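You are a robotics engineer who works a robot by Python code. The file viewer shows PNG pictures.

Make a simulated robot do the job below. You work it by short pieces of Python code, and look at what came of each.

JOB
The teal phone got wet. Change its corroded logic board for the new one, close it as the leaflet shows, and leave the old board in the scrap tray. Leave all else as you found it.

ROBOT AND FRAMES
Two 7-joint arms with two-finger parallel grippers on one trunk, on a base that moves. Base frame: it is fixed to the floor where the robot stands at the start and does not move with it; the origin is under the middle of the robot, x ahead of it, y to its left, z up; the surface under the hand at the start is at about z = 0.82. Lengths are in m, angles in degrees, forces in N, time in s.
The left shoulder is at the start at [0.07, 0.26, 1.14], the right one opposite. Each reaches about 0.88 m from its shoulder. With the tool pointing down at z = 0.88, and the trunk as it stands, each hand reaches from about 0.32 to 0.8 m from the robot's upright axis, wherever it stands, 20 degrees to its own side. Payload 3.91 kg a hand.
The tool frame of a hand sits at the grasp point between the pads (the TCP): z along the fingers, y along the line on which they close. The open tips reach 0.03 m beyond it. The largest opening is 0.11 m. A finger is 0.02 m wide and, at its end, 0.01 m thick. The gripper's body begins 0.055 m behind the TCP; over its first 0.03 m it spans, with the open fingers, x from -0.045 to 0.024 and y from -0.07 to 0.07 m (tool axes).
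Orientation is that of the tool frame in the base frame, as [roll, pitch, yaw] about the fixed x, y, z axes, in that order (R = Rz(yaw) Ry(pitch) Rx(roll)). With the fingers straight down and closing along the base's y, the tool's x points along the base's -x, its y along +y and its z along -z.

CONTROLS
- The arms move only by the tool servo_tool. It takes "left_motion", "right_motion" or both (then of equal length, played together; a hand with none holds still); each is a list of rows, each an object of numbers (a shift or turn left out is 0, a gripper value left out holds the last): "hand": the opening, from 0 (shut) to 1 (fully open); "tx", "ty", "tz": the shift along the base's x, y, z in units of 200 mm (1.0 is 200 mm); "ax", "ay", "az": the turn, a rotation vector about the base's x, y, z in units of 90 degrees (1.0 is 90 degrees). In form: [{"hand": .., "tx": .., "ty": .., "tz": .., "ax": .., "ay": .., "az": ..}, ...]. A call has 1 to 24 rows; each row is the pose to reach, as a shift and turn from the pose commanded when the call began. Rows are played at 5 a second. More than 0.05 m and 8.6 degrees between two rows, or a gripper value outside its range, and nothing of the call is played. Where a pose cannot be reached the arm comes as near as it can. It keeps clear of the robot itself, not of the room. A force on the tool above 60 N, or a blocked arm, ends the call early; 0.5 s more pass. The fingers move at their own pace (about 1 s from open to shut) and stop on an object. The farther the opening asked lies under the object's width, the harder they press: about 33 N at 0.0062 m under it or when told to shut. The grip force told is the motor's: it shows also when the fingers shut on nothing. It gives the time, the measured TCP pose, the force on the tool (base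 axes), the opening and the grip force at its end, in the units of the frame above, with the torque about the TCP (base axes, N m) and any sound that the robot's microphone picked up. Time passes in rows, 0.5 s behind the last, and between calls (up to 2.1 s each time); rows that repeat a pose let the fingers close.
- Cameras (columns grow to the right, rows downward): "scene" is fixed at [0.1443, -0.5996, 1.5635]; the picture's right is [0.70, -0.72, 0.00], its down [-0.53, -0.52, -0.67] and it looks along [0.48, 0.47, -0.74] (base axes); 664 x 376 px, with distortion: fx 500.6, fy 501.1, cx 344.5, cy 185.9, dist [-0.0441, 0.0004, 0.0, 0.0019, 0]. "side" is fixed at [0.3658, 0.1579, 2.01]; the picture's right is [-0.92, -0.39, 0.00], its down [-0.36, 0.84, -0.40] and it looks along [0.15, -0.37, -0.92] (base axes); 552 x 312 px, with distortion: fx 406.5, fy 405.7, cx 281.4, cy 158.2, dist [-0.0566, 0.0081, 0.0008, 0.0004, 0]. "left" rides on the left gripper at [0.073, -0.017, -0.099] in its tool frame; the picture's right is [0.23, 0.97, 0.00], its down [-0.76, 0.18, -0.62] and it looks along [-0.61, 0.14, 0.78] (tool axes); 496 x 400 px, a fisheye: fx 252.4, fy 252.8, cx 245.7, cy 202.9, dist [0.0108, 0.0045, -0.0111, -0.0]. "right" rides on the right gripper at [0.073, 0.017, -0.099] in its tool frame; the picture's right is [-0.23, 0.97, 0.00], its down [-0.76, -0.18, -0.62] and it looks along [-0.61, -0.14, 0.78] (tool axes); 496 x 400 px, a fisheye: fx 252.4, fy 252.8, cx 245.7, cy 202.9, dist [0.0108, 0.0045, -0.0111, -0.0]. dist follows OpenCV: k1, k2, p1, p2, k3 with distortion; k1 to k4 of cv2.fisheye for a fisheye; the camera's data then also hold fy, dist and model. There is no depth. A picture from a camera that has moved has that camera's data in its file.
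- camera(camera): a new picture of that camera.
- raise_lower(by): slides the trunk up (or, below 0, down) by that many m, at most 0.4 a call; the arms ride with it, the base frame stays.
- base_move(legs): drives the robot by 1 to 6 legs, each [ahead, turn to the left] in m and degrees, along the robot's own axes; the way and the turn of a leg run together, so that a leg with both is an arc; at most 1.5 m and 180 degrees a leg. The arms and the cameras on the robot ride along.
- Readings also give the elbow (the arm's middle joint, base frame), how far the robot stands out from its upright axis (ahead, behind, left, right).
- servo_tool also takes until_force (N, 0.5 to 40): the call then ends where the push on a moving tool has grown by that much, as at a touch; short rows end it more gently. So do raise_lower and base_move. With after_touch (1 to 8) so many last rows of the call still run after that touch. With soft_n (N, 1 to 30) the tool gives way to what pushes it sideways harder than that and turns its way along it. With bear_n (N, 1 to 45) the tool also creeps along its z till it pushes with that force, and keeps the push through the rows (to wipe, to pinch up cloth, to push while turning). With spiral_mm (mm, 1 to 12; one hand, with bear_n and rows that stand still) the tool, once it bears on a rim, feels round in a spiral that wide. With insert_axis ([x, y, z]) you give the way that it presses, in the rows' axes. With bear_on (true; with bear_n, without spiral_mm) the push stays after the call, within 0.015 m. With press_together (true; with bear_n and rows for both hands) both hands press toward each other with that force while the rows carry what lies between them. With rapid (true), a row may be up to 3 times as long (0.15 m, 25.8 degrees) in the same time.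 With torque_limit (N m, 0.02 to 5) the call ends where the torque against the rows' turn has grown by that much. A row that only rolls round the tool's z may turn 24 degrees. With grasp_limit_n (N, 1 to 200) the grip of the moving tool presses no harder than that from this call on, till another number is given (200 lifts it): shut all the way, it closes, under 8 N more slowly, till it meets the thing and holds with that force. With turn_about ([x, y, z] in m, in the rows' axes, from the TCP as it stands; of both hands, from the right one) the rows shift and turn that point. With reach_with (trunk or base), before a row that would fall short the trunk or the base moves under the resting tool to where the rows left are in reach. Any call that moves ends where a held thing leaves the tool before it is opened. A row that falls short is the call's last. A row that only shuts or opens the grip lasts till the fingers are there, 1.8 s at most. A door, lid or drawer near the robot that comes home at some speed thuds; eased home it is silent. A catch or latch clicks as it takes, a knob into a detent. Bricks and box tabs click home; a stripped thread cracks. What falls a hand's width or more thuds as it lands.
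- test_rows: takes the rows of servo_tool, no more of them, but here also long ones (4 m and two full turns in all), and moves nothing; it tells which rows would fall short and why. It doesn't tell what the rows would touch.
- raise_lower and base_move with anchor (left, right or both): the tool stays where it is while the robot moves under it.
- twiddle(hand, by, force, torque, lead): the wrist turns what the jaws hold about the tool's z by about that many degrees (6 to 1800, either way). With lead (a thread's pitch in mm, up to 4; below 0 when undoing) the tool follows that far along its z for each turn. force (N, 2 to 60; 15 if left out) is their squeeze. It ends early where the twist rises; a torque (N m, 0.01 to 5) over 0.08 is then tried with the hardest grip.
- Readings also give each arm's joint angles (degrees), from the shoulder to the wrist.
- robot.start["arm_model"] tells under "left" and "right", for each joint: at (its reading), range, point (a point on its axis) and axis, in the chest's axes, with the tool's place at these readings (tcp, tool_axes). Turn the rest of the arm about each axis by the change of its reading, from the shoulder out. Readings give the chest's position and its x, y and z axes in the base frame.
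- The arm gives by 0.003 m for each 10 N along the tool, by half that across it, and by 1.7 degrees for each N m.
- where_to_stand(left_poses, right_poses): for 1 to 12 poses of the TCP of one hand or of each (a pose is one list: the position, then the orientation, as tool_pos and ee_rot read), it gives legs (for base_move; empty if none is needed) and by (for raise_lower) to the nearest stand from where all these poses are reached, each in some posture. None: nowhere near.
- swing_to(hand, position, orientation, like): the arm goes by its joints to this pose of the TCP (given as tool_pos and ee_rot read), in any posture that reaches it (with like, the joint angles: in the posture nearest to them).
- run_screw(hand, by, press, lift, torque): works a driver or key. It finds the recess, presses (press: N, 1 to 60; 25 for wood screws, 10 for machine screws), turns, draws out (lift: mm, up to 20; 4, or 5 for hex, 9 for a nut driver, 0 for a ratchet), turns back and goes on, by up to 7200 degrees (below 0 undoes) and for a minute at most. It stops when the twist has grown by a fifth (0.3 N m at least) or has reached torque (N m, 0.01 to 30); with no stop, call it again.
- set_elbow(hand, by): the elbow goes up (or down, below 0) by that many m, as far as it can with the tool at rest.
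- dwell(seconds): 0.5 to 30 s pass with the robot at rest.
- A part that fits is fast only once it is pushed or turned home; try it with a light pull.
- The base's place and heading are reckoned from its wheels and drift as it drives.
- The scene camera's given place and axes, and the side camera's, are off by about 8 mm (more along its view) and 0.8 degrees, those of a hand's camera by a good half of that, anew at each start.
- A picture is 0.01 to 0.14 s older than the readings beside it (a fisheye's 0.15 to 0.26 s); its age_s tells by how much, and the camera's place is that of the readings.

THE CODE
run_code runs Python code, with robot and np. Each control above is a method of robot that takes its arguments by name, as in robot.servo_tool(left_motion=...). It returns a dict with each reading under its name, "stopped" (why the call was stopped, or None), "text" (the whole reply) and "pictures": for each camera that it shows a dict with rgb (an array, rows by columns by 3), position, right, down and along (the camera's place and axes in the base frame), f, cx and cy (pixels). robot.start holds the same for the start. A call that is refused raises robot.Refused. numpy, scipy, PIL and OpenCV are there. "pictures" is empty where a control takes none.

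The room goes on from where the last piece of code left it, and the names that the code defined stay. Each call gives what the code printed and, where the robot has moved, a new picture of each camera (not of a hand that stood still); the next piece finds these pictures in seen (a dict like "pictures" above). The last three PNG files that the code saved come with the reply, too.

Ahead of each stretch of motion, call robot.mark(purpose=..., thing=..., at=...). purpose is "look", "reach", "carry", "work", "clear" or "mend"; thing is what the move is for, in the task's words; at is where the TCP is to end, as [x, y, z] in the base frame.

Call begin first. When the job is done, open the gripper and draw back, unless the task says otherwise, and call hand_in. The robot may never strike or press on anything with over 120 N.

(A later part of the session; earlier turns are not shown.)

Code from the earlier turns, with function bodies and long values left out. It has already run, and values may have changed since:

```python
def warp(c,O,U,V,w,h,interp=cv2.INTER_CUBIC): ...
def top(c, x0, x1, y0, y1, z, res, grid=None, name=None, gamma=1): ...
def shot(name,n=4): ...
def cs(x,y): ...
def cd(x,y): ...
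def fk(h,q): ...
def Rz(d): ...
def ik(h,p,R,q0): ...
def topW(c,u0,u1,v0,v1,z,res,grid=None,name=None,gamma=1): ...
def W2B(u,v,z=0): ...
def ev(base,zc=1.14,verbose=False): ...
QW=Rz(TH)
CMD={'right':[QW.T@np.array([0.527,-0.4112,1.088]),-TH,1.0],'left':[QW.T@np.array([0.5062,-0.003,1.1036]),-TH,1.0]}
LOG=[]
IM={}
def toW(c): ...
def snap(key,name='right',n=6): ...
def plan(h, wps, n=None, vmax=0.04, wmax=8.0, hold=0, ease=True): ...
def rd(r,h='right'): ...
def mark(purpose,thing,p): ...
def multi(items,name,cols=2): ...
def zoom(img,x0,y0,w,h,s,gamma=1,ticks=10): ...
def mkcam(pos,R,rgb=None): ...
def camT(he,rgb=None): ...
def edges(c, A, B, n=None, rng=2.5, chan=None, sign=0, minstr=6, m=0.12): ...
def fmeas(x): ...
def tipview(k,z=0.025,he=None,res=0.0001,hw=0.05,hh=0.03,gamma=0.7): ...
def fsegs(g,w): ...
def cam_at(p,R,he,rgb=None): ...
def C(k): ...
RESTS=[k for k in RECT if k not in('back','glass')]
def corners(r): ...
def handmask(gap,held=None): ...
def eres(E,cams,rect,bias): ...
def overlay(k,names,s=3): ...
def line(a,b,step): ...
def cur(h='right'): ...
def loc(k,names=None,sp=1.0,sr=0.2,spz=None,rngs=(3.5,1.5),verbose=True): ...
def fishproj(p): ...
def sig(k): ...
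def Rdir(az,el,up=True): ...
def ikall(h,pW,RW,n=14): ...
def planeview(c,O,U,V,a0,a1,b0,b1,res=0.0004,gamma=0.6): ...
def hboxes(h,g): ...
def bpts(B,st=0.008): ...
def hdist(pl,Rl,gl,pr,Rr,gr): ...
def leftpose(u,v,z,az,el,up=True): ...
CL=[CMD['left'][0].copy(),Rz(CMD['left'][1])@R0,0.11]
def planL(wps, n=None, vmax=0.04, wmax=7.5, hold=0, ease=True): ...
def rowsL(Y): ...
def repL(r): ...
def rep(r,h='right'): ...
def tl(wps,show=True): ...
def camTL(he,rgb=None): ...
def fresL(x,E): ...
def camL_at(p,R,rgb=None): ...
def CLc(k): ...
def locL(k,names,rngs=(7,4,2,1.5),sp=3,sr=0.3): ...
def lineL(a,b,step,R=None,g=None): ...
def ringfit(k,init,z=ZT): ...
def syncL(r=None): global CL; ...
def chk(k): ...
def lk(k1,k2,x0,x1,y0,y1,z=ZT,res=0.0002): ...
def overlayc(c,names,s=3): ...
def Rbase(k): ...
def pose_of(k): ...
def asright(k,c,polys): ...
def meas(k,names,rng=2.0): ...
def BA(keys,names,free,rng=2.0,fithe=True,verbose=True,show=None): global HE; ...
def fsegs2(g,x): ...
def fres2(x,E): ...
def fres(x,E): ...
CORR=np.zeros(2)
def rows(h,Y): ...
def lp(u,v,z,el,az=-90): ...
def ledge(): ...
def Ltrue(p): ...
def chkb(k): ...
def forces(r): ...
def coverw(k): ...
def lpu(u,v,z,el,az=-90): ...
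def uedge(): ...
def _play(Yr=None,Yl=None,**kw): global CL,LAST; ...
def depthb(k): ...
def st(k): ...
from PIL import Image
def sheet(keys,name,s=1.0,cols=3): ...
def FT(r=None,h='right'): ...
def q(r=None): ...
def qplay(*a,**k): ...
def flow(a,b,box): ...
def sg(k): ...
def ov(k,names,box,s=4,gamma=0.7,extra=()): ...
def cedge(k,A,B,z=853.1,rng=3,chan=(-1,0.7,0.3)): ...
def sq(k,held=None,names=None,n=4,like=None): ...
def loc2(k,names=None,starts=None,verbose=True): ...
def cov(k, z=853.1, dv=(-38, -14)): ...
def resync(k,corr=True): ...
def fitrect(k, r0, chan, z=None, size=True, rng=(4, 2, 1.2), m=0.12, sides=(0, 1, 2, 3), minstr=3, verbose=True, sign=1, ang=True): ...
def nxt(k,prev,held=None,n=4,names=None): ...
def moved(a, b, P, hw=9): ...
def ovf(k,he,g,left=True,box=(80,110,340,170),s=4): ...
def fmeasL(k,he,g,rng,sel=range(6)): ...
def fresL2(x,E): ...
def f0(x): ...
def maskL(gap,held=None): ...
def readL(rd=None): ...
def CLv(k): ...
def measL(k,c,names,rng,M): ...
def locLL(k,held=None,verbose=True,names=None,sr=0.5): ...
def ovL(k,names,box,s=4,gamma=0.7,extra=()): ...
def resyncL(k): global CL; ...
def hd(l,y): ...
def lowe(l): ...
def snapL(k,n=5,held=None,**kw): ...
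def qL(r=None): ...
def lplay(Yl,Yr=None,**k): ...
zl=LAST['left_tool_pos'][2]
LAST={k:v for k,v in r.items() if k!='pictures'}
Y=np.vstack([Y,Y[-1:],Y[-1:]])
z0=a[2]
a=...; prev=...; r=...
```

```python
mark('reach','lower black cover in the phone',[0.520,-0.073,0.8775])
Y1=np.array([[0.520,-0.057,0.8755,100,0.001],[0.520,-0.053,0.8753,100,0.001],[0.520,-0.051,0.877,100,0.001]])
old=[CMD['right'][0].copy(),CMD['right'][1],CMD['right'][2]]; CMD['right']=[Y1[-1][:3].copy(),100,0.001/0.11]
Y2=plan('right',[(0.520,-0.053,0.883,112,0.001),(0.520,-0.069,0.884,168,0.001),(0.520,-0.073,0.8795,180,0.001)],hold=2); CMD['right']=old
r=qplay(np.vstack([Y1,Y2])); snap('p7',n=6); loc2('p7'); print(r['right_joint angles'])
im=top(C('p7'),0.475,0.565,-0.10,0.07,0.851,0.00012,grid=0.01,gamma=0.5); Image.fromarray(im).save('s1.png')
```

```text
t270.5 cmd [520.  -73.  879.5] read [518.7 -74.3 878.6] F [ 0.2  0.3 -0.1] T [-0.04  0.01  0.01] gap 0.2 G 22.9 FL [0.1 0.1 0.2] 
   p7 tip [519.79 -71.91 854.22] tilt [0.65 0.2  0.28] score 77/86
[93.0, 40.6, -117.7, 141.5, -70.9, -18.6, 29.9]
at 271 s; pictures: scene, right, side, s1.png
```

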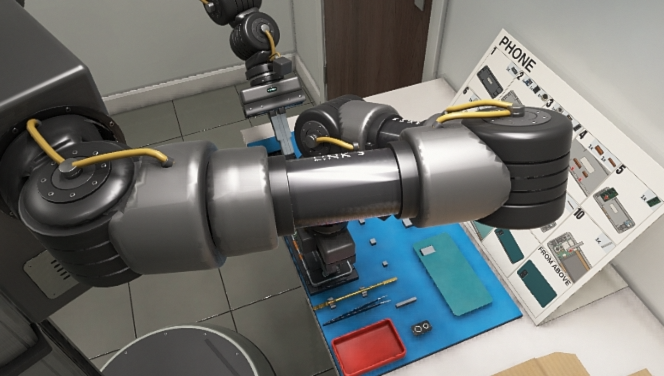

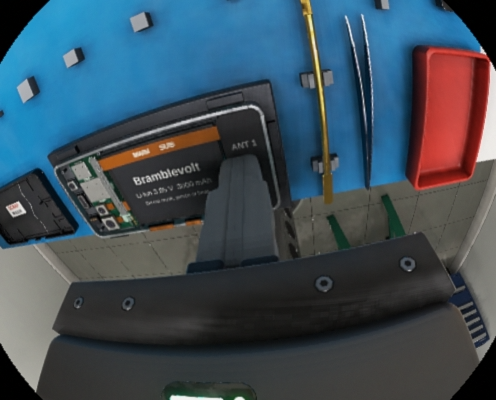

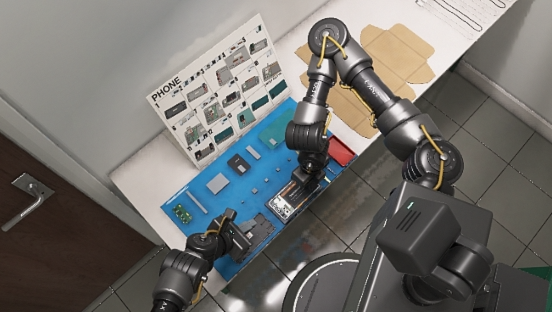

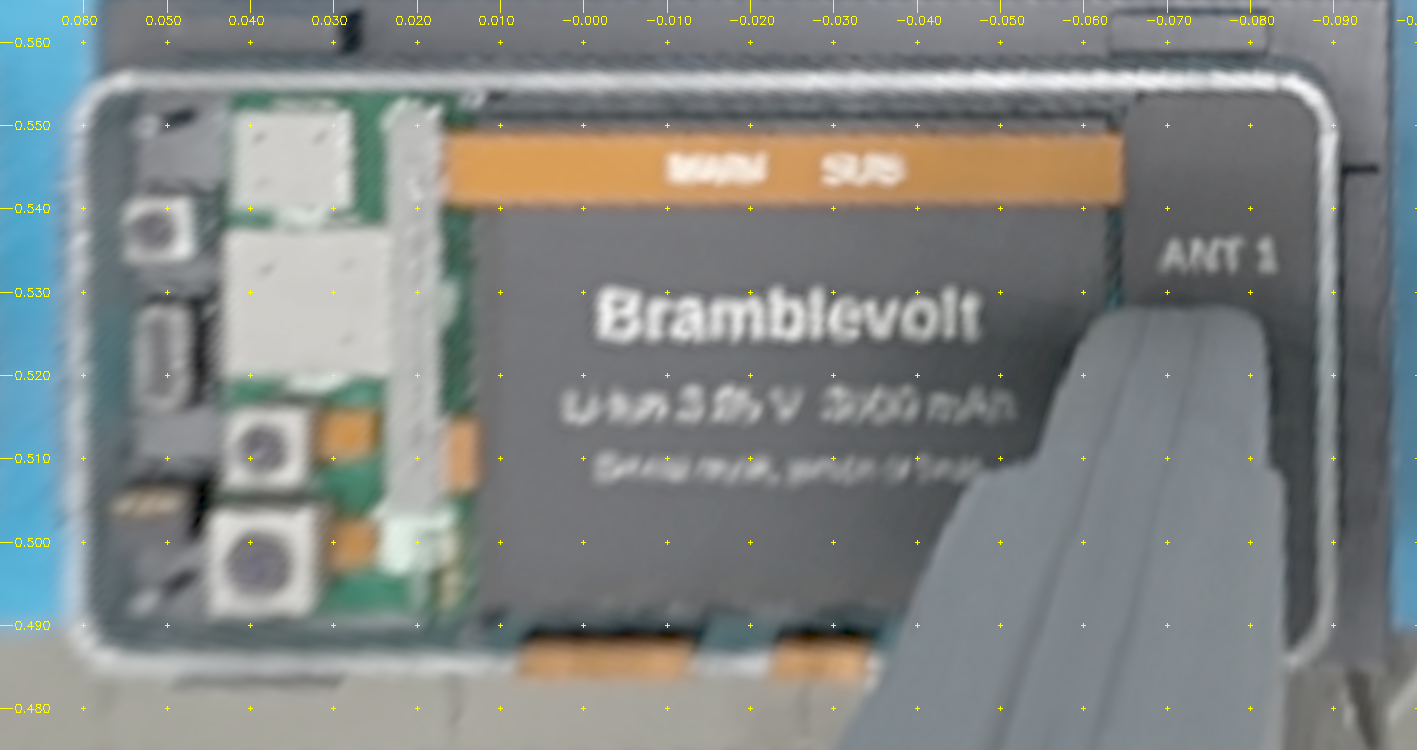

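```python
resync('p7'); 
r=qplay(np.array([[0.520,-0.072,0.878,180,0.001],[0.520,-0.072,0.8772,180,0.001],[0.520,-0.072,0.8772,180,0.001]]))
mark('work','lower black cover in the phone',[0.520,-0.058,0.8768])
Y=np.vstack([[[0.520,-0.072,0.8772,180,0.001]]*4,line([0.520,-0.072,0.8772,180,0.001],[0.520,-0.064,0.8772,180,0.001],0.0015)]); Y=np.vstack([Y,Y[-1:]])
r=qplay(Y,bear_n=1.0); snap('p8',n=6); loc2('p8')
im=top(C('p8'),0.475,0.565,-0.10,-0.03,0.851,0.0001,grid=0.01,gamma=0.5); Image.fromarray(im).save('s1.png')
```

```text
resync [-0.21  1.09 -0.28] corr [-0.65 -0.2 ]
t271.3 cmd [520.  -72.  877.2] read [519.8 -72.9 876. ] F [-0.9 -0.3 -0.2] T [-0.   -0.02  0.  ] gap 0.2 G 22.7 FL [ 0.3  0.  -0.8] 
t273.7 cmd [520.  -64.  877.2] read [520.3 -67.2 876.6] F [ 0.1 -0.8  0. ] T [ 0.   -0.01  0.01] gap 0.2 G 22.9 FL [ 0.1  0.2 -1.2] 
   > heard: snap
   p8 tip [520.76 -64.84 851.49] tilt [-0.01  0.03  0.21] score 79/88
at 274 s; pictures: scene, right, side, s1.png
```

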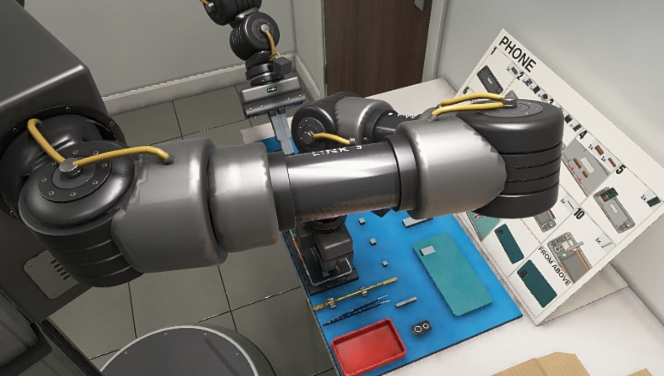

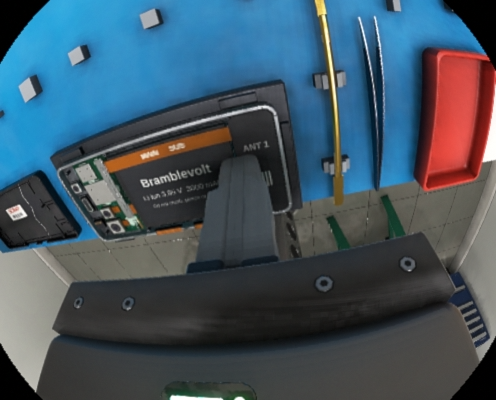

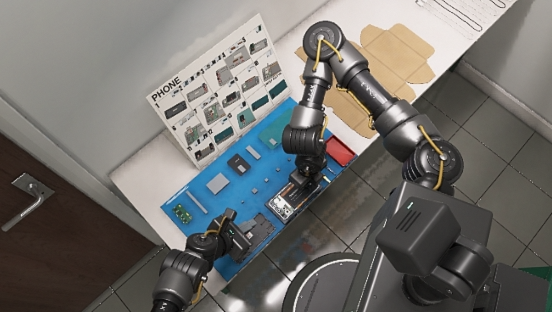

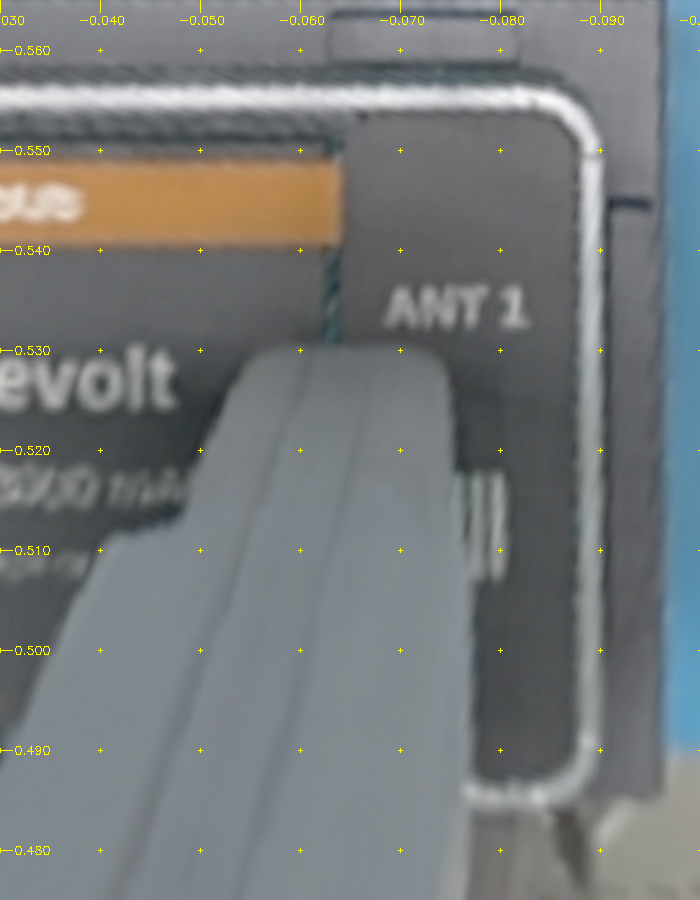

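```python
resync('p8')
mark('mend','lower black cover in the phone',[0.520,-0.052,0.8753])
Y=plan('right',[(0.5205,-0.063,0.881,172,0.001),(0.520,-0.053,0.882,110,0.001),(0.520,-0.0515,0.8785,100,0.001)],hold=2)
r=qplay(Y); snap('p9',n=4); loc2('p9'); print(r['right_joint angles'])
```

```text
resync [ 0.76 -0.84 -0.71] corr [ 0.01 -0.03]
t277.0 cmd [520.  -51.5 878.5] read [517.9 -51.6 878.2] F [-0.2  0.2 -0.1] T [ 0.03  0.01 -0.02] gap 0.2 G 22.7 FL [ 0.  -0.1  0. ] 
   p9 tip [518.97 -51.14 853.48] tilt [-0.46  0.18  0.47] score 91/102
[93.2, 35.0, -119.2, 138.9, -69.7, -18.0, 112.4]
at 277 s; pictures: scene, right, side
```

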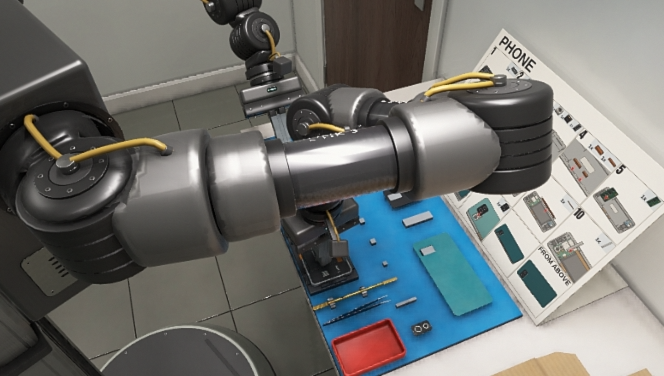

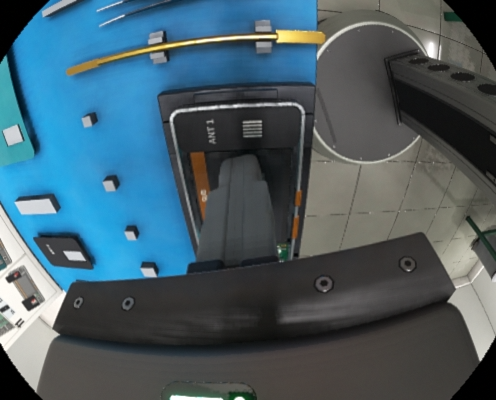

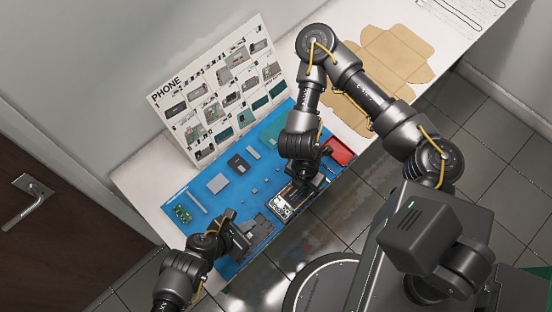

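```python
resync('p9'); mark('work','lower black cover in the phone',[0.520,-0.056,0.877])
Y=np.array([[0.520,-0.0516,0.8765,100,0.001],[0.520,-0.052,0.8749,100,0.001],[0.520,-0.0522,0.8749,100,0.001]])
Y=np.vstack([Y,line(Y[-1],[0.520,-0.0598,0.8750,100,0.001],0.002),[[0.520,-0.0598,0.8756,100,0.001]],[[0.520,-0.0598,0.8766,100,0.001]]*4])
r=qplay(Y); a=nxt('p10','p9')
if 'pop' in r['text']:
    mark('reach','lower black cover in the phone',[0.520,-0.0765,0.8776])
    Y=np.array([[0.520,-0.056,0.8766,100,0.001],[0.520,-0.052,0.877,100,0.001],[0.520,-0.052,0.880,98,0.001],[0.520,-0.063,0.881,94,0.001],[0.520,-0.074,0.880,90,0.001],[0.520,-0.0765,0.8785,90,0.001]]+[[0.520,-0.0765,0.8780,90,0.001]]*3)
    r=qplay(Y); snap('p11',n=6); loc2('p11'); print(r['right_joint angles'])
    im=top(C('p11'),0.475,0.565,-0.10,-0.03,0.8517,0.0001,grid=0.01,gamma=0.5); Image.fromarray(im).save('s1.png')
```

```text
resync [-1.03  0.36 -0.02] corr [ 0.46 -0.18]
t279.7 cmd [520.  -59.8 876.6] read [519.4 -54.9 877.5] F [-0.2  9.8  1. ] T [ 0.29  0.01 -0.05] gap 0.2 G 22.9 FL [0. 0. 0.] 
   > heard: pop
   p10 tip [520.13 -55.54 852.78] tilt [0.8  0.18 0.26] score 99/107
t281.7 cmd [520.  -76.5 878. ] read [520.1 -77.4 876.9] F [ 0.1 -0.2 -0.2] T [ 0.01  0.01 -0.02] gap 0.2 G 23.1 FL [ 0.1  0.2 -0.1] 
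   p11 tip [521.06 -76.98 853.02] tilt [0.26 0.01 0.57] score 93/122
[93.1, 40.6, -119.9, 140.8, -69.7, -19.7, 118.5]
at 282 s; pictures: scene, right, side, s1.png
```

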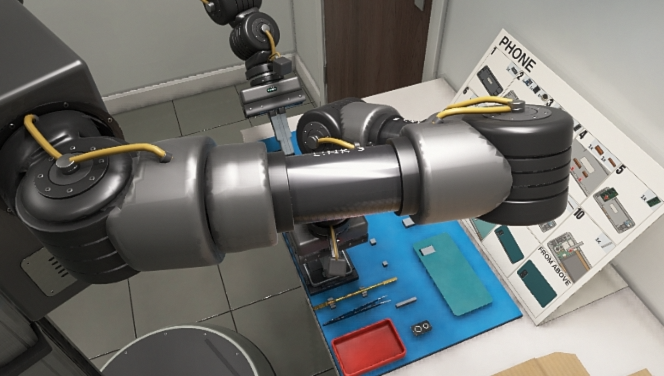

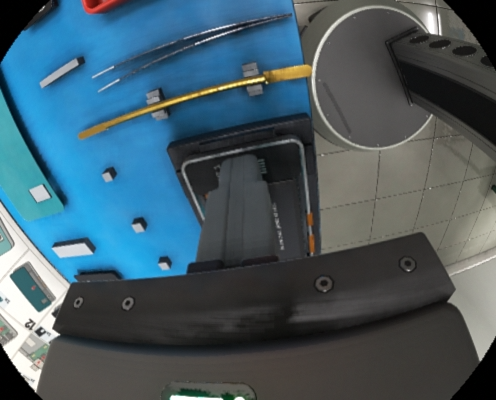

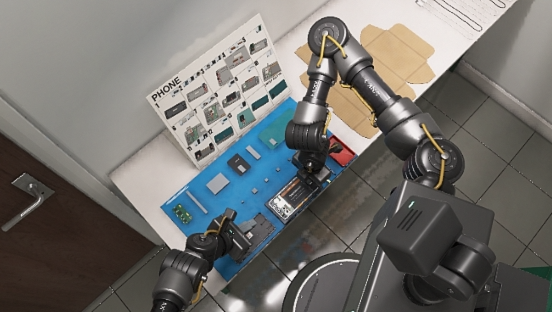

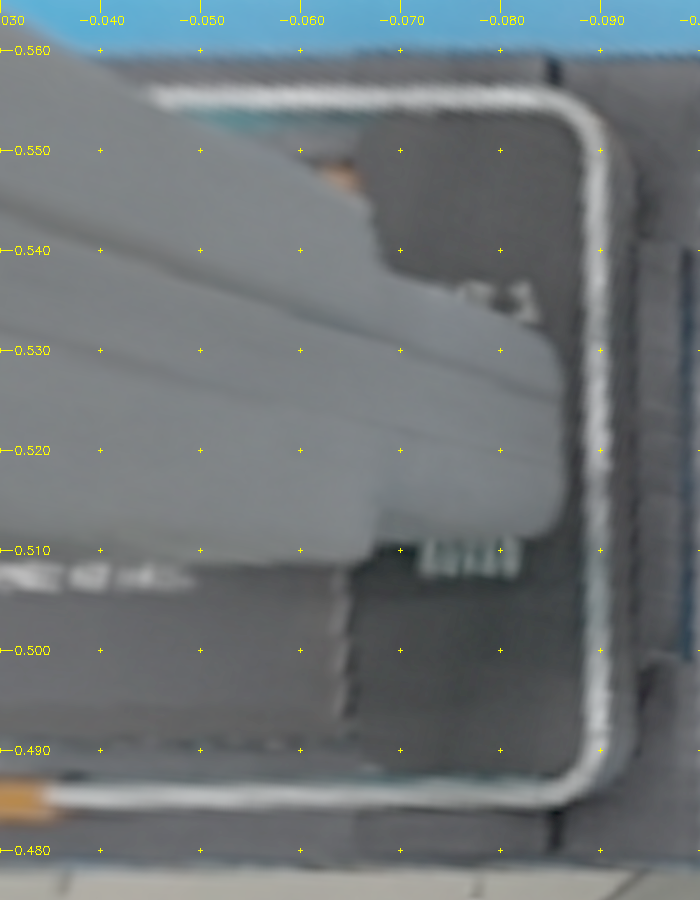

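```python
resync('p11'); mark('work','lower black cover in the phone',[0.5205,-0.056,0.876])
Y=np.array([[0.5205,v/1000,(z+25)/1000,90,0.001] for v,z in [(-76,852.4),(-73,851.9),(-69,851.45),(-65,851.1),(-61,850.95),(-58,850.95),(-56.5,850.95),(-56.5,850.95),(-56.5,850.95)]])
r=qplay(Y); snap('p12',n=6); loc2('p12')
im=top(C('p12'),0.475,0.565,-0.10,-0.03,0.8517,0.0001,grid=0.01,gamma=0.5); Image.fromarray(im).save('s1.png')
```

```text
resync [ 1.06 -0.48  0.02] corr [-0.26 -0.01]
t283.6 cmd [520.5 -56.5 876. ] read [519.5 -57.4 876.3] F [-0.4 -2.7  4.3] T [-0.1   0.01  0.  ] gap 0.2 G 23.2 FL [ 0.  -0.2 -0.1] 
   > heard: snap
   p12 tip [520.29 -57.21 851.73] tilt [-0.17  0.03  0.51] score 101/129
at 284 s; pictures: scene, right, side, s1.png
```

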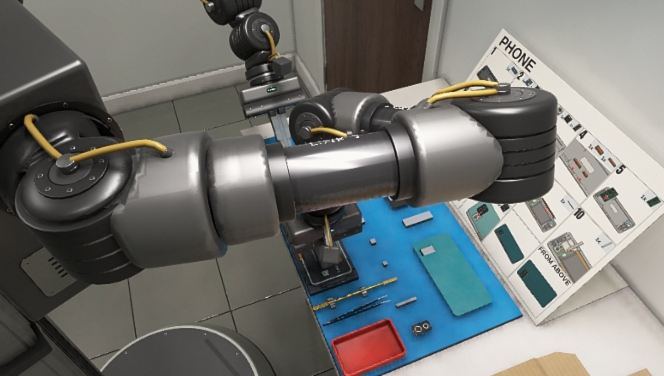

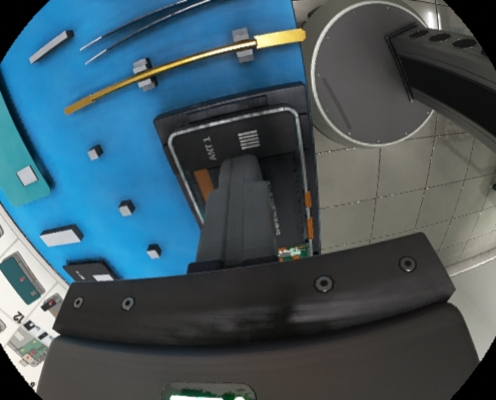

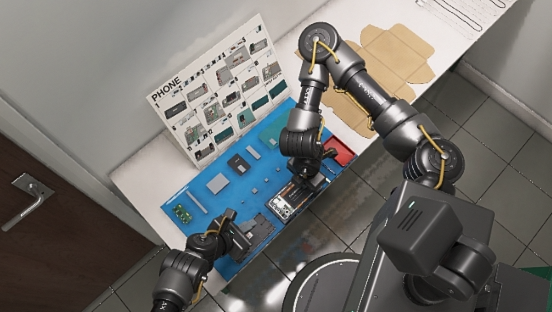

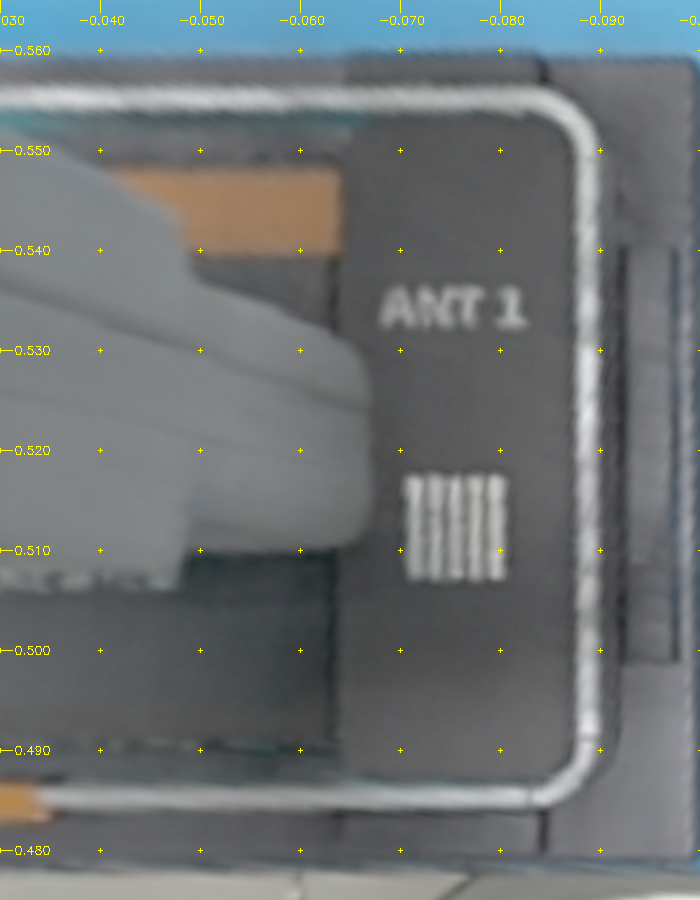

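```python
resync('p12'); CMD['right'][0][2]-=0.0008; CMD['right'][0][1]+=0.0007
mark('mend','lower black cover in the phone',[0.520,-0.056,0.877])
Y=np.array([[0.5203,-0.0565,0.878,92,0.001],[0.520,-0.052,0.8785,97,0.001],[0.520,-0.0512,0.877,100,0.001],[0.520,-0.0515,0.8749,100,0.001],[0.520,-0.052,0.8749,100,0.001]])
Y=np.vstack([Y,line(Y[-1],[0.520,-0.0598,0.8750,100,0.001],0.002),[[0.520,-0.0598,0.8756,100,0.001]],[[0.520,-0.0598,0.8766,100,0.001]]*4])
r=qplay(Y); a=nxt('p13','p10')
resyncL('l31') if 0 else None
snapL('l32'); resyncL('l32')
Yl=planL([(*lp(523,90,893,36),0.001),(*lp(520.5,0,872,29),0.001),(*lp(520.3,-48,856,28),0.001)],vmax=0.035,hold=2)
yr=np.array([0.5203,-0.077,0.881,90,0.072])
print([round(hd(l,yr)) for l in Yl], hd((*lp(520.3,-57,855,28),0.001),np.array([0.5203,-0.0765,0.8772,90,0.067])))
print(robot.test_rows(left_motion=rowsL(Yl))['text'][:300])
```

```text
resync [-0.21 -0.71  0.78] corr [ 0.17 -0.03]
t286.5 cmd [520.  -59.8 876.6] read [519.5 -57.  877.5] F [-0.5  8.6  0.4] T [ 0.26  0.   -0.02] gap 0.2 G 23.2 FL [-0.1 -0.2 -0.1] 
   > heard: pop
   p13 tip [519.64 -55.17 851.99] tilt [ 0.65 -0.05  0.37] score 97/106
   l32 lower [526.46 150.96 917.73] upper [526.39 137.45 931.37] el 44.70 az 89.95 roll -0.22 d [ 0.89 -0.17  7.14  0.21  0.34  0.08] sd [0.2  0.26 0.42] score 133/252
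   resyncL [1.36 1.1  2.65]
[149, 127, 99, 72, 59, 37, 26, 26, 26] 22.000000000000046
every row is in reach
at 287 s; pictures: scene, right, side
```

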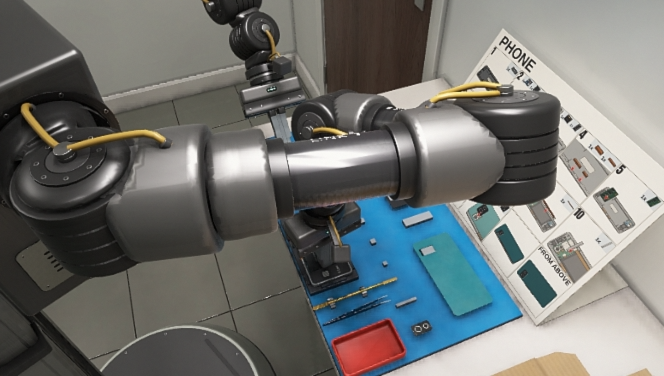

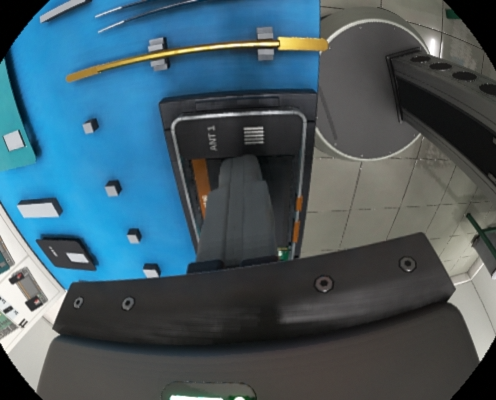

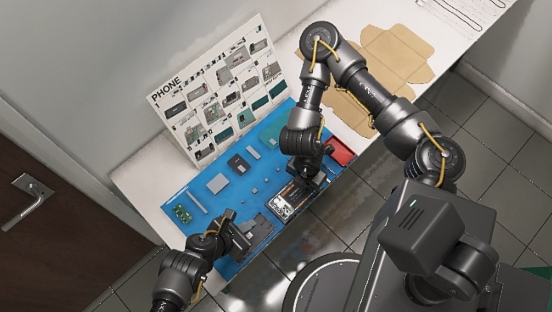

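```python
mark('reach','lower black cover in the phone',[0.5203,-0.077,0.8772])
Yr=np.array([[0.520,-0.056,0.8766,100,0.001],[0.520,-0.052,0.877,100,0.001],[0.520,-0.052,0.881,98,0.004],[0.520,-0.063,0.883,94,0.03],[0.5202,-0.074,0.883,90,0.06],[0.5203,-0.077,0.882,90,0.073]])
Yl=planL([(*lp(523,90,895,36),0.001),(*lp(520.5,0,874,29),0.001),(*lp(520.3,-48,857.5,28),0.001)],n=10,hold=2)
Yr=np.vstack([Yr]+[Yr[-1:]]*(len(Yl)-len(Yr)))
print([round(hd(l,y)) for l,y in zip(Yl,Yr)])
r=lplay(Yl,Yr); snapL('l33'); snap('p14',n=5); IM['p14']['held']=(-0.1,-0.015,-0.06,0.06); loc2('p14'); print(r['right_joint angles'],r['chest position'])
Image.fromarray(ovL('l33',RESTS,(0,0,400,260),3,extra=[corners([520.2,-14.5,71.9,151.3,851.9,0])])).save('s1.png')
```

```text
[130, 111, 96, 90, 81, 67, 59, 44, 33, 26, 26, 26]
   L t289.1 lower cmd [520.3 -48.  857.5] F [ 0.4 -0.3 -0.3] T [-0.06 -0.01  0.03] gap 0.4 G 24.9  []
t289.1 cmd [520.3 -77.  882. ] read [518.6 -77.6 880.3] F [ 0.3  0.2 -0.1] T [-0.01  0.02 -0.01] gap 73.0 G 0.1 FL [ 0.4 -0.3 -0.3] 
   l33 lower [518.39 -47.87 858.09] upper [518.42 -57.13 874.91] el 28.86 az 90.12 roll 0.03 d [0.56 0.98 7.74 0.46 0.32 0.19] sd [0.24 0.35 0.83] score 37/87
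   p14 tip [520.46 -77.67 856.93] tilt [0.81 0.25 0.34] score 72/90
[91.8, 40.8, -119.8, 140.2, -69.5, -20.8, 117.9] [0.1202, 0.0013, 1.2364]
at 289 s; pictures: scene, right, left, side, s1.png
```

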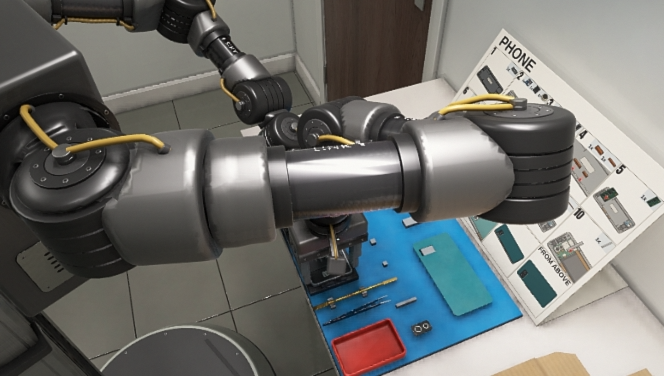

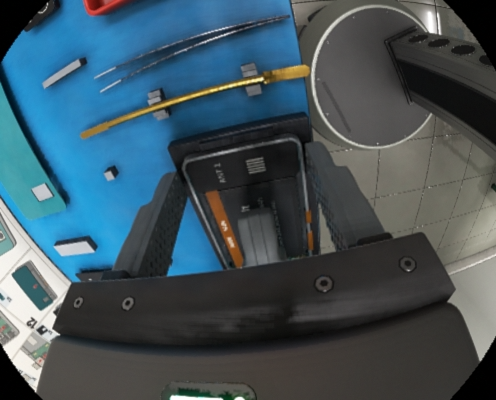

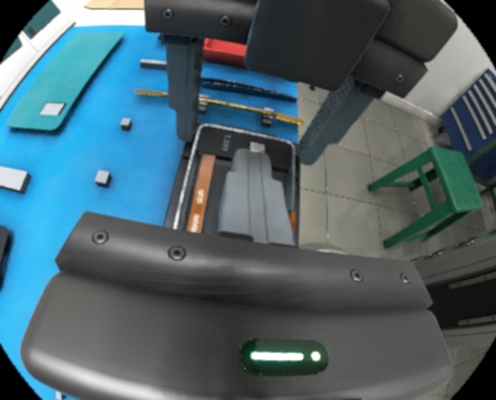

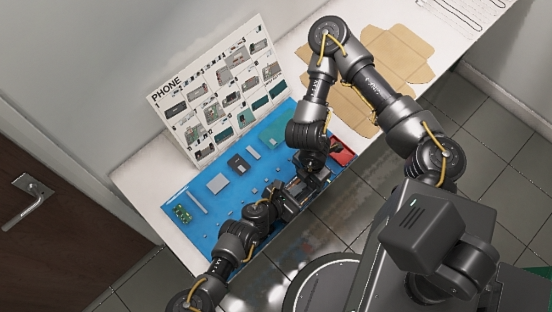

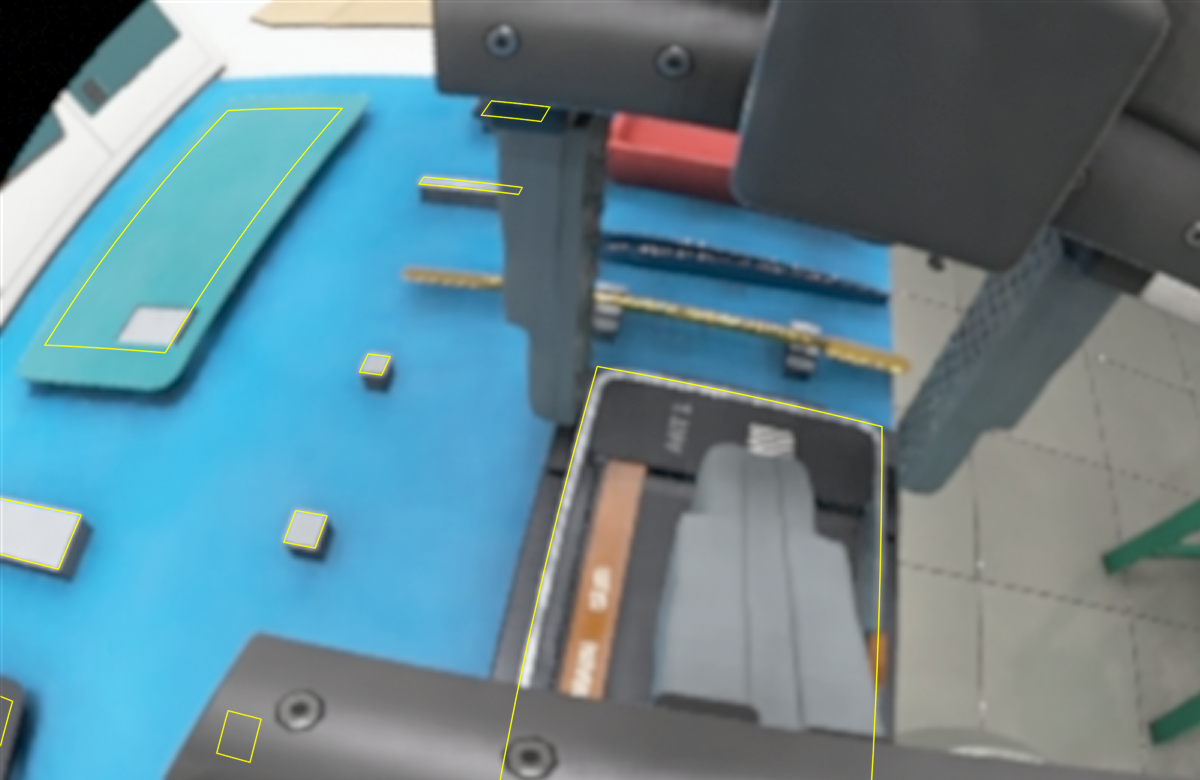

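```python
resyncL('l33')
print(hd((*lp(520.3,-68,855,28),0.001),np.array([0.5203,-0.0765,0.8772,90,0.067])),hd((*lp(520.3,-60,850,28),0.001),cur()))
robot.mark(purpose='reach',thing='lower black cover in the phone',at=[round(float(x),4) for x in QW@lp(520.3,-61,850,28)[0]])
Yl=[(*lp(519.5,-53,856,28.3),0.001),(*lp(520.3,-59,853.5,28),0.001),(*lp(520.3,-60.5,852.0,28),0.001)]+[(*lp(520.3,-60.5,z,28),0.001) for z in (851.2,850.6,850.0,849.6,849.6,849.6,849.6)]
r=lplay(Yl); snapL('l34'); snap('p15',n=5); IM['p15']['held']=(-0.1,-0.015,-0.06,0.06); loc2('p15')
Image.fromarray(zoom(IM['p15']['rgb'],170,130,150,110,8,gamma=0.5,ticks=20)).save('s1.png')
```

```text
resyncL [-1.94 -0.21  0.92]
16.13238861631159 24.10038914834585
   L t291.2 lower cmd [520.3 -60.5 849.6] F [0.  0.2 4.9] T [-0.1  -0.02 -0.04] gap 0.4 G 24.5  []
   l34 lower [520.84 -60.93 851.64] upper [520.85 -69.81 868.66] el 27.53 az 90.24 roll -0.08 d [-0.52  0.23  7.98  0.54  0.37  0.05] sd [0.21 0.34 0.84] score 36/81
   p15 tip [520.16 -77.39 856.88] tilt [0.78 0.19 0.34] score 71/90
at 291 s; pictures: scene, left, side, s1.png
```

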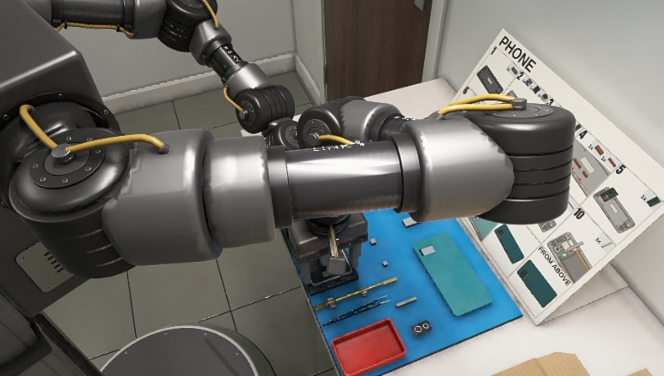

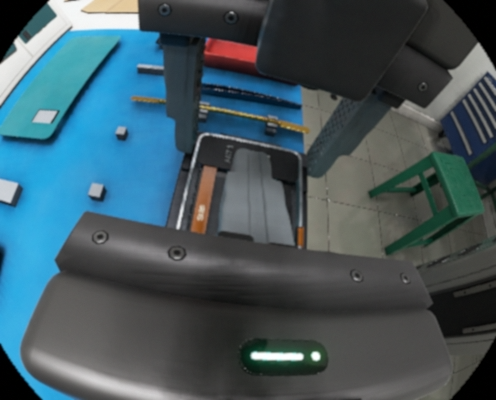

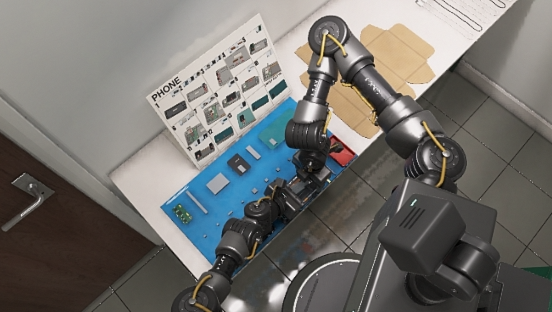

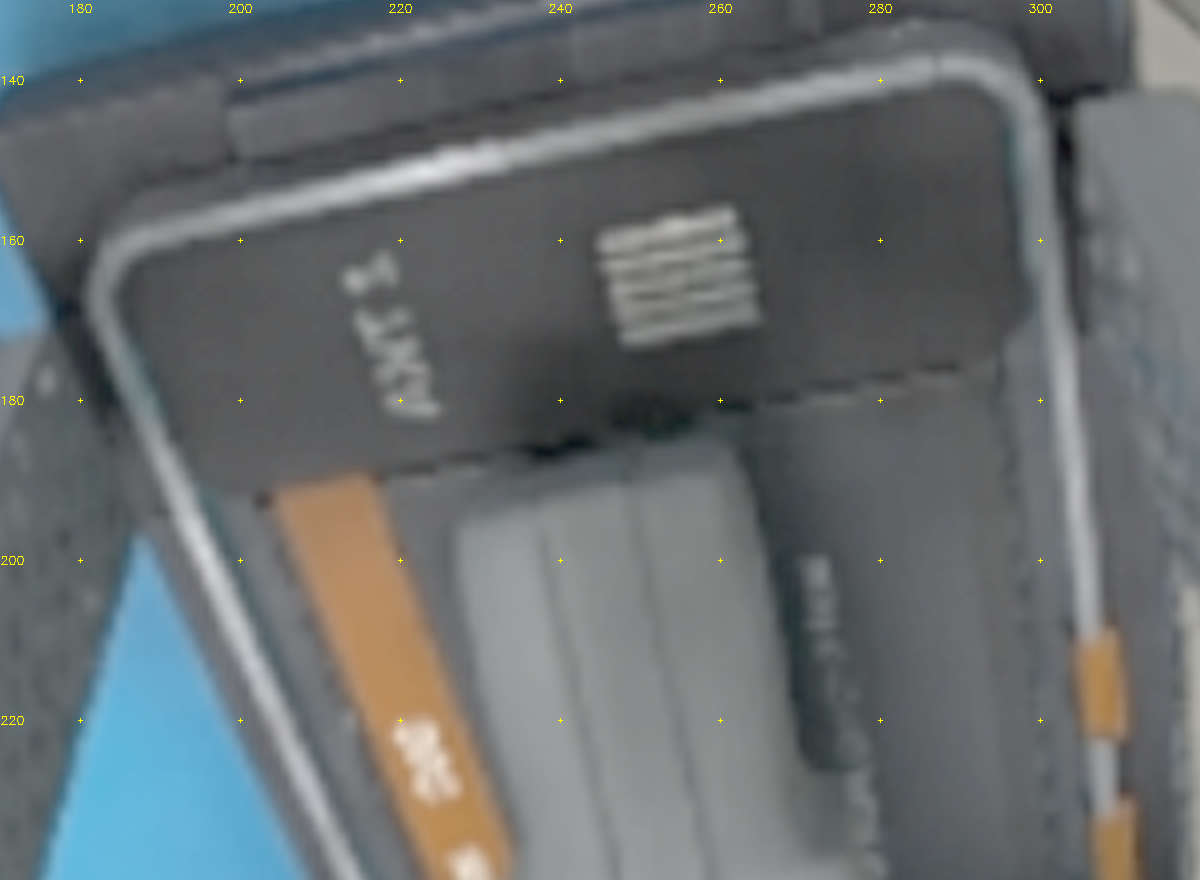

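```python
robot.mark(purpose='work',thing='lower black cover in the phone',at=[round(float(x),4) for x in QW@lp(520.3,-65,856,28)[0]])
Yl=[(*lp(520.3,v,z,28),0.001) for v,z in [(-60.8,851.0),(-61.8,851.4),(-62.8,851.6),(-63.8,851.9),(-63.8,851.9),(-63.8,851.9),(-63.8,851.9)]]
r=lplay(Yl); snapL('l35'); snap('p16',n=5); IM['p16']['held']=(-0.1,-0.015,-0.06,0.06); loc2('p16')
print(moved('p15','p16',(512,-76,851.7)))
Image.fromarray(zoom(IM['p16']['rgb'],170,130,150,110,8,gamma=0.5,ticks=20)).save('s1.png')
```

```text
L t292.7 lower cmd [520.3 -63.8 851.9] F [-0.8  1.5  0.2] T [ 0.02  0.04 -0.06] gap 0.4 G 24.4  []
   l35 lower [521.79 -63.3  852.54] upper [521.84 -72.28 869.51] el 27.87 az 90.18 roll 0.06 d [ 0.4  -0.38  7.62  0.47  0.38  0.26] sd [0.21 0.35 0.87] score 34/81
   p16 tip [520.35 -77.18 857.14] tilt [0.76 0.24 0.32] score 70/90
('px', array([-0.24,  0.44]), 'per mm z', array([0.07, 0.86]), 'xy', array([0.2 , 0.26]))
at 293 s; pictures: scene, side, s1.png
```

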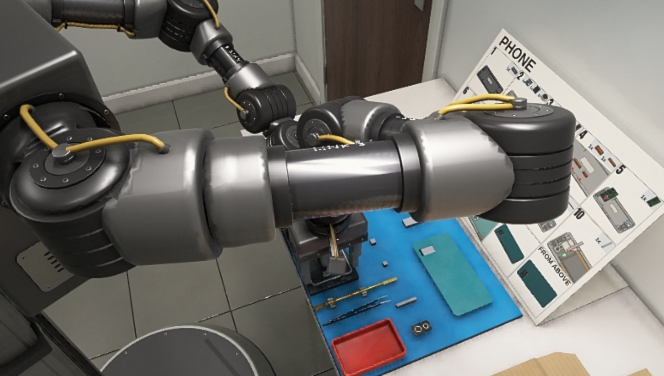

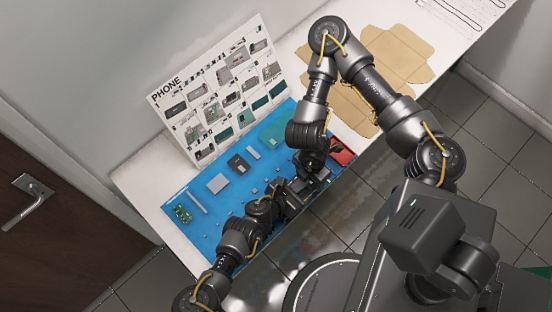

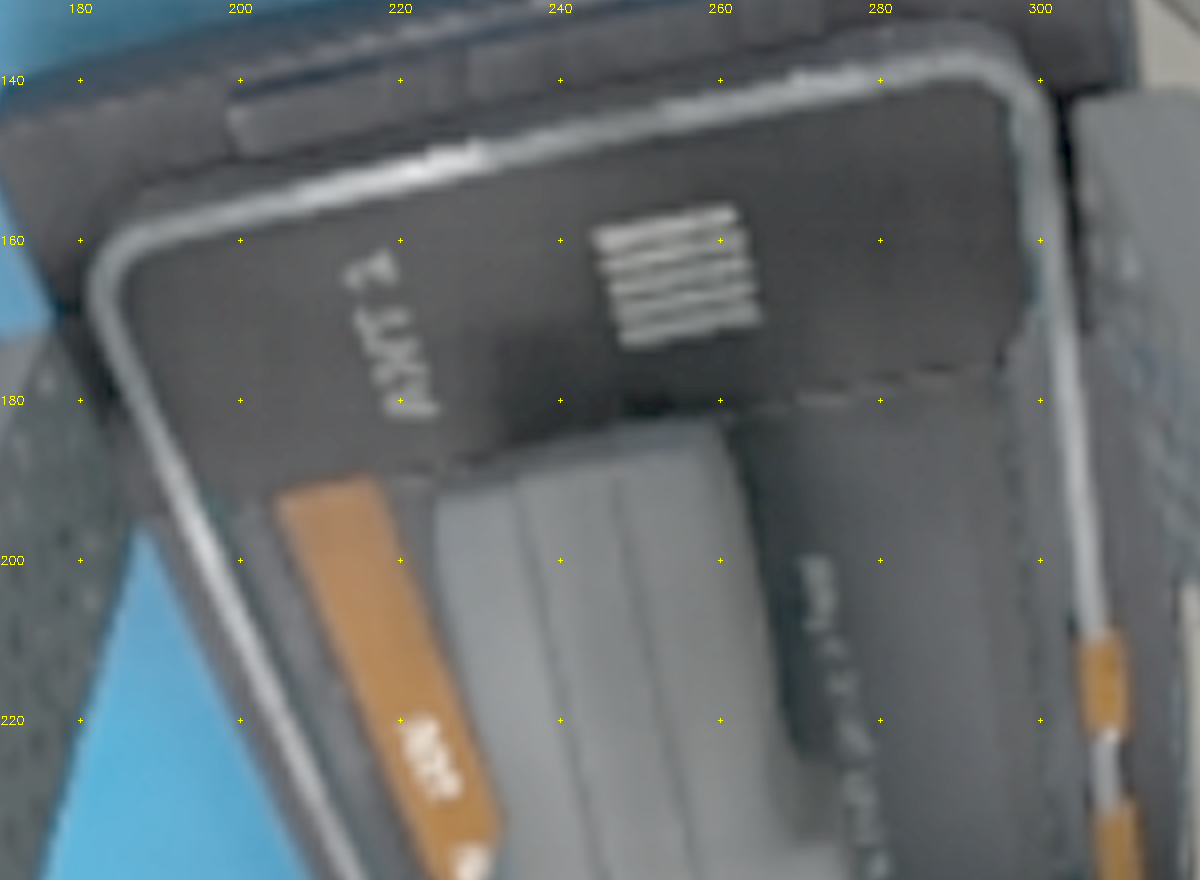

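```python
Yl=[(*lp(520.3,v,z,28),0.001) for v,z in [(-64.7,852.6),(-65.3,853.7),(-65.7,855.2),(-66.0,856.9),(-66.0,856.9),(-66.0,856.9),(-66.0,856.9)]]
r=lplay(Yl); snapL('l36'); snap('p17',n=5); IM['p17']['held']=(-0.1,-0.015,-0.06,0.06); loc2('p17')
print(moved('p15','p17',(512,-76,851.7)))
Image.fromarray(zoom(IM['p17']['rgb'],170,130,150,110,8,gamma=0.5,ticks=20)).save('s1.png')
```

```text
L t294.2 lower cmd [520.3 -66.  856.9] F [0.4 2.9 0.9] T [ 0.04  0.01 -0.03] gap 0.4 G 24.0  []
   l36 lower [521.67 -64.48 856.86] upper [521.71 -73.46 873.83] el 27.90 az 90.33 roll -0.05 d [ 0.92 -0.49  6.24  0.6   0.32  0.22] sd [0.2  0.32 0.8 ] score 36/83
   p17 tip [520.3  -77.05 857.11] tilt [0.76 0.26 0.3 ] score 69/90
('px', array([-0.22,  1.04]), 'per mm z', array([0.07, 0.86]), 'xy', array([0.27, 0.67]))
at 294 s; pictures: scene, left, side, s1.png
```

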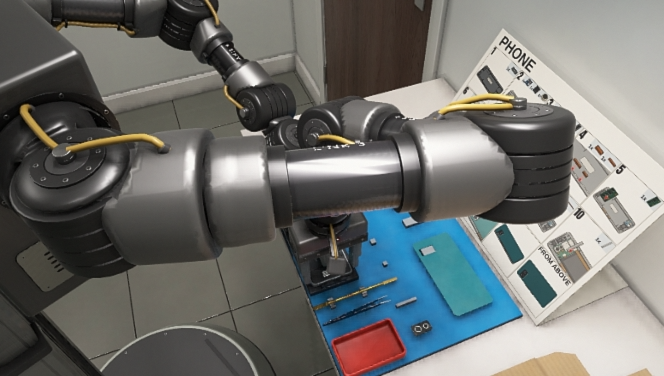

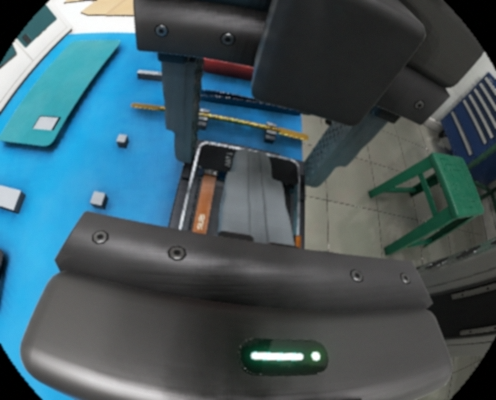

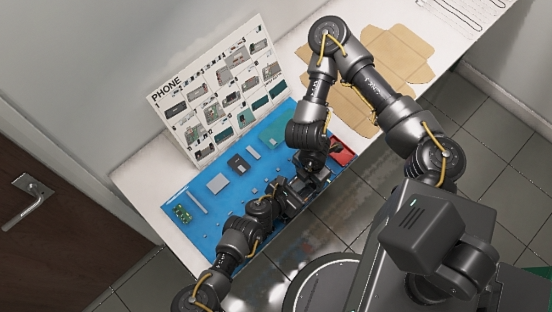

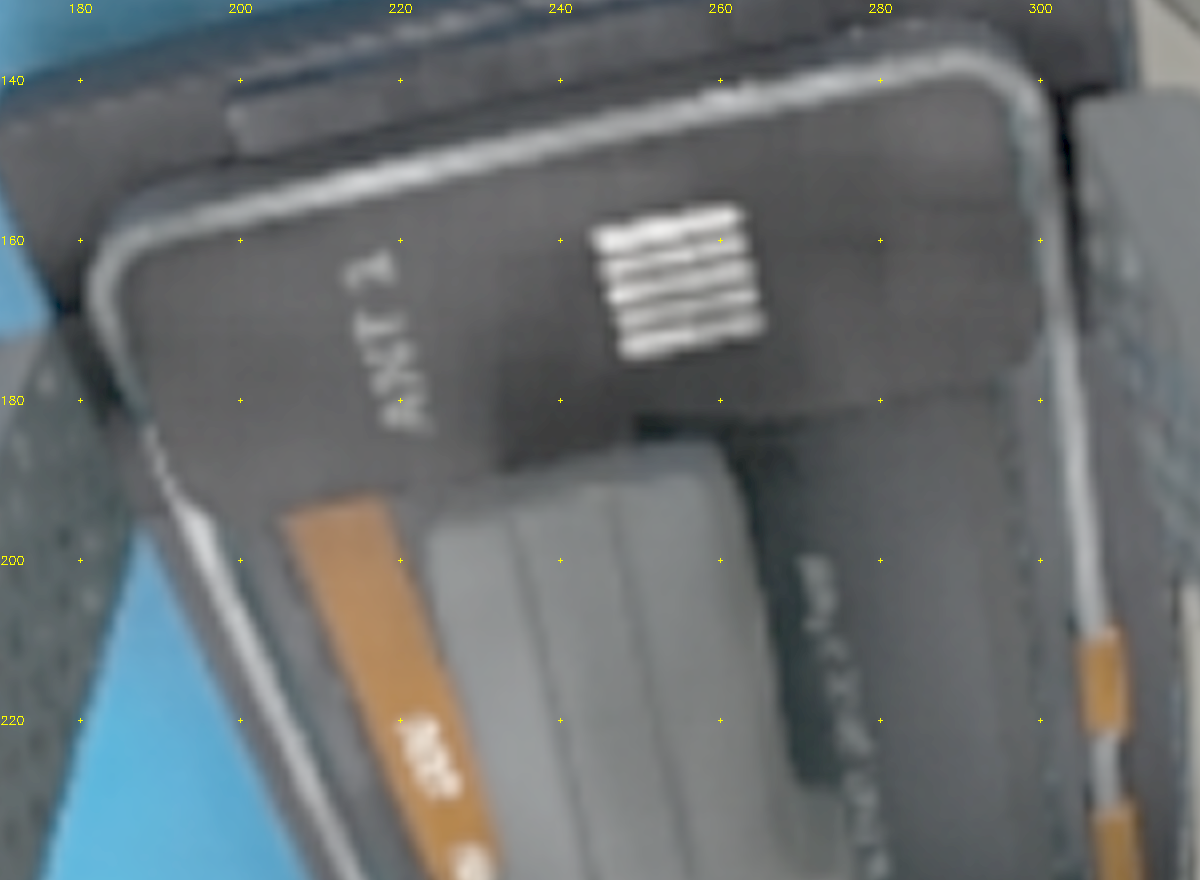

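```python
resync('p17'); CORR[:]=(0,-0.2); mark('reach','lower black cover in the phone',[0.5204,-0.0765,0.8773])
Y=np.array([[0.5204,-0.0767,0.880,90,0.072],[0.5204,-0.0765,0.8782,90,0.072]]+[[0.5204,-0.0765,0.8774,90,0.072]]*3)
r=qplay(Y,grasp_limit_n=200); snap('p18',n=4); IM['p18']['held']=(-0.1,-0.015,-0.06,0.06); a=loc2('p18')
if FT(r)[0][2]<3 and 851.9<a[2]<853.3:
    r=qplay(np.array([[0.5204,-0.0765,0.8774,90,0.0]]*5),grasp_limit_n=8); snap('p19',n=4); IM['p19']['held']=(-0.1,-0.015,-0.06,0.06); a=loc2('p19')
```

```text
resync [-0.   -0.05  0.11] corr [-0.76 -0.26]
t295.3 cmd [520.4 -76.5 877.4] read [520.1 -77.7 876.3] F [ 0.  -0.4  0.1] T [ 0.01  0.04 -0.04] gap 71.7 G 0.1 FL [0.1 2.8 1. ] 
   p18 tip [520.59 -76.73 852.15] tilt [0.5  0.16 0.39] score 65/94
t297.1 cmd [520.4 -76.5 877.4] read [520.  -77.3 876.5] F [-0.2 -0.5  0.7] T [-0.06  0.03  0.  ] gap 66.8 G 9.1 FL [0.  3.1 0.8] 
   p19 tip [520.67 -76.48 852.29] tilt [ 0.22 -0.23  0.5 ] score 71/99
at 297 s; pictures: scene, right, side
```

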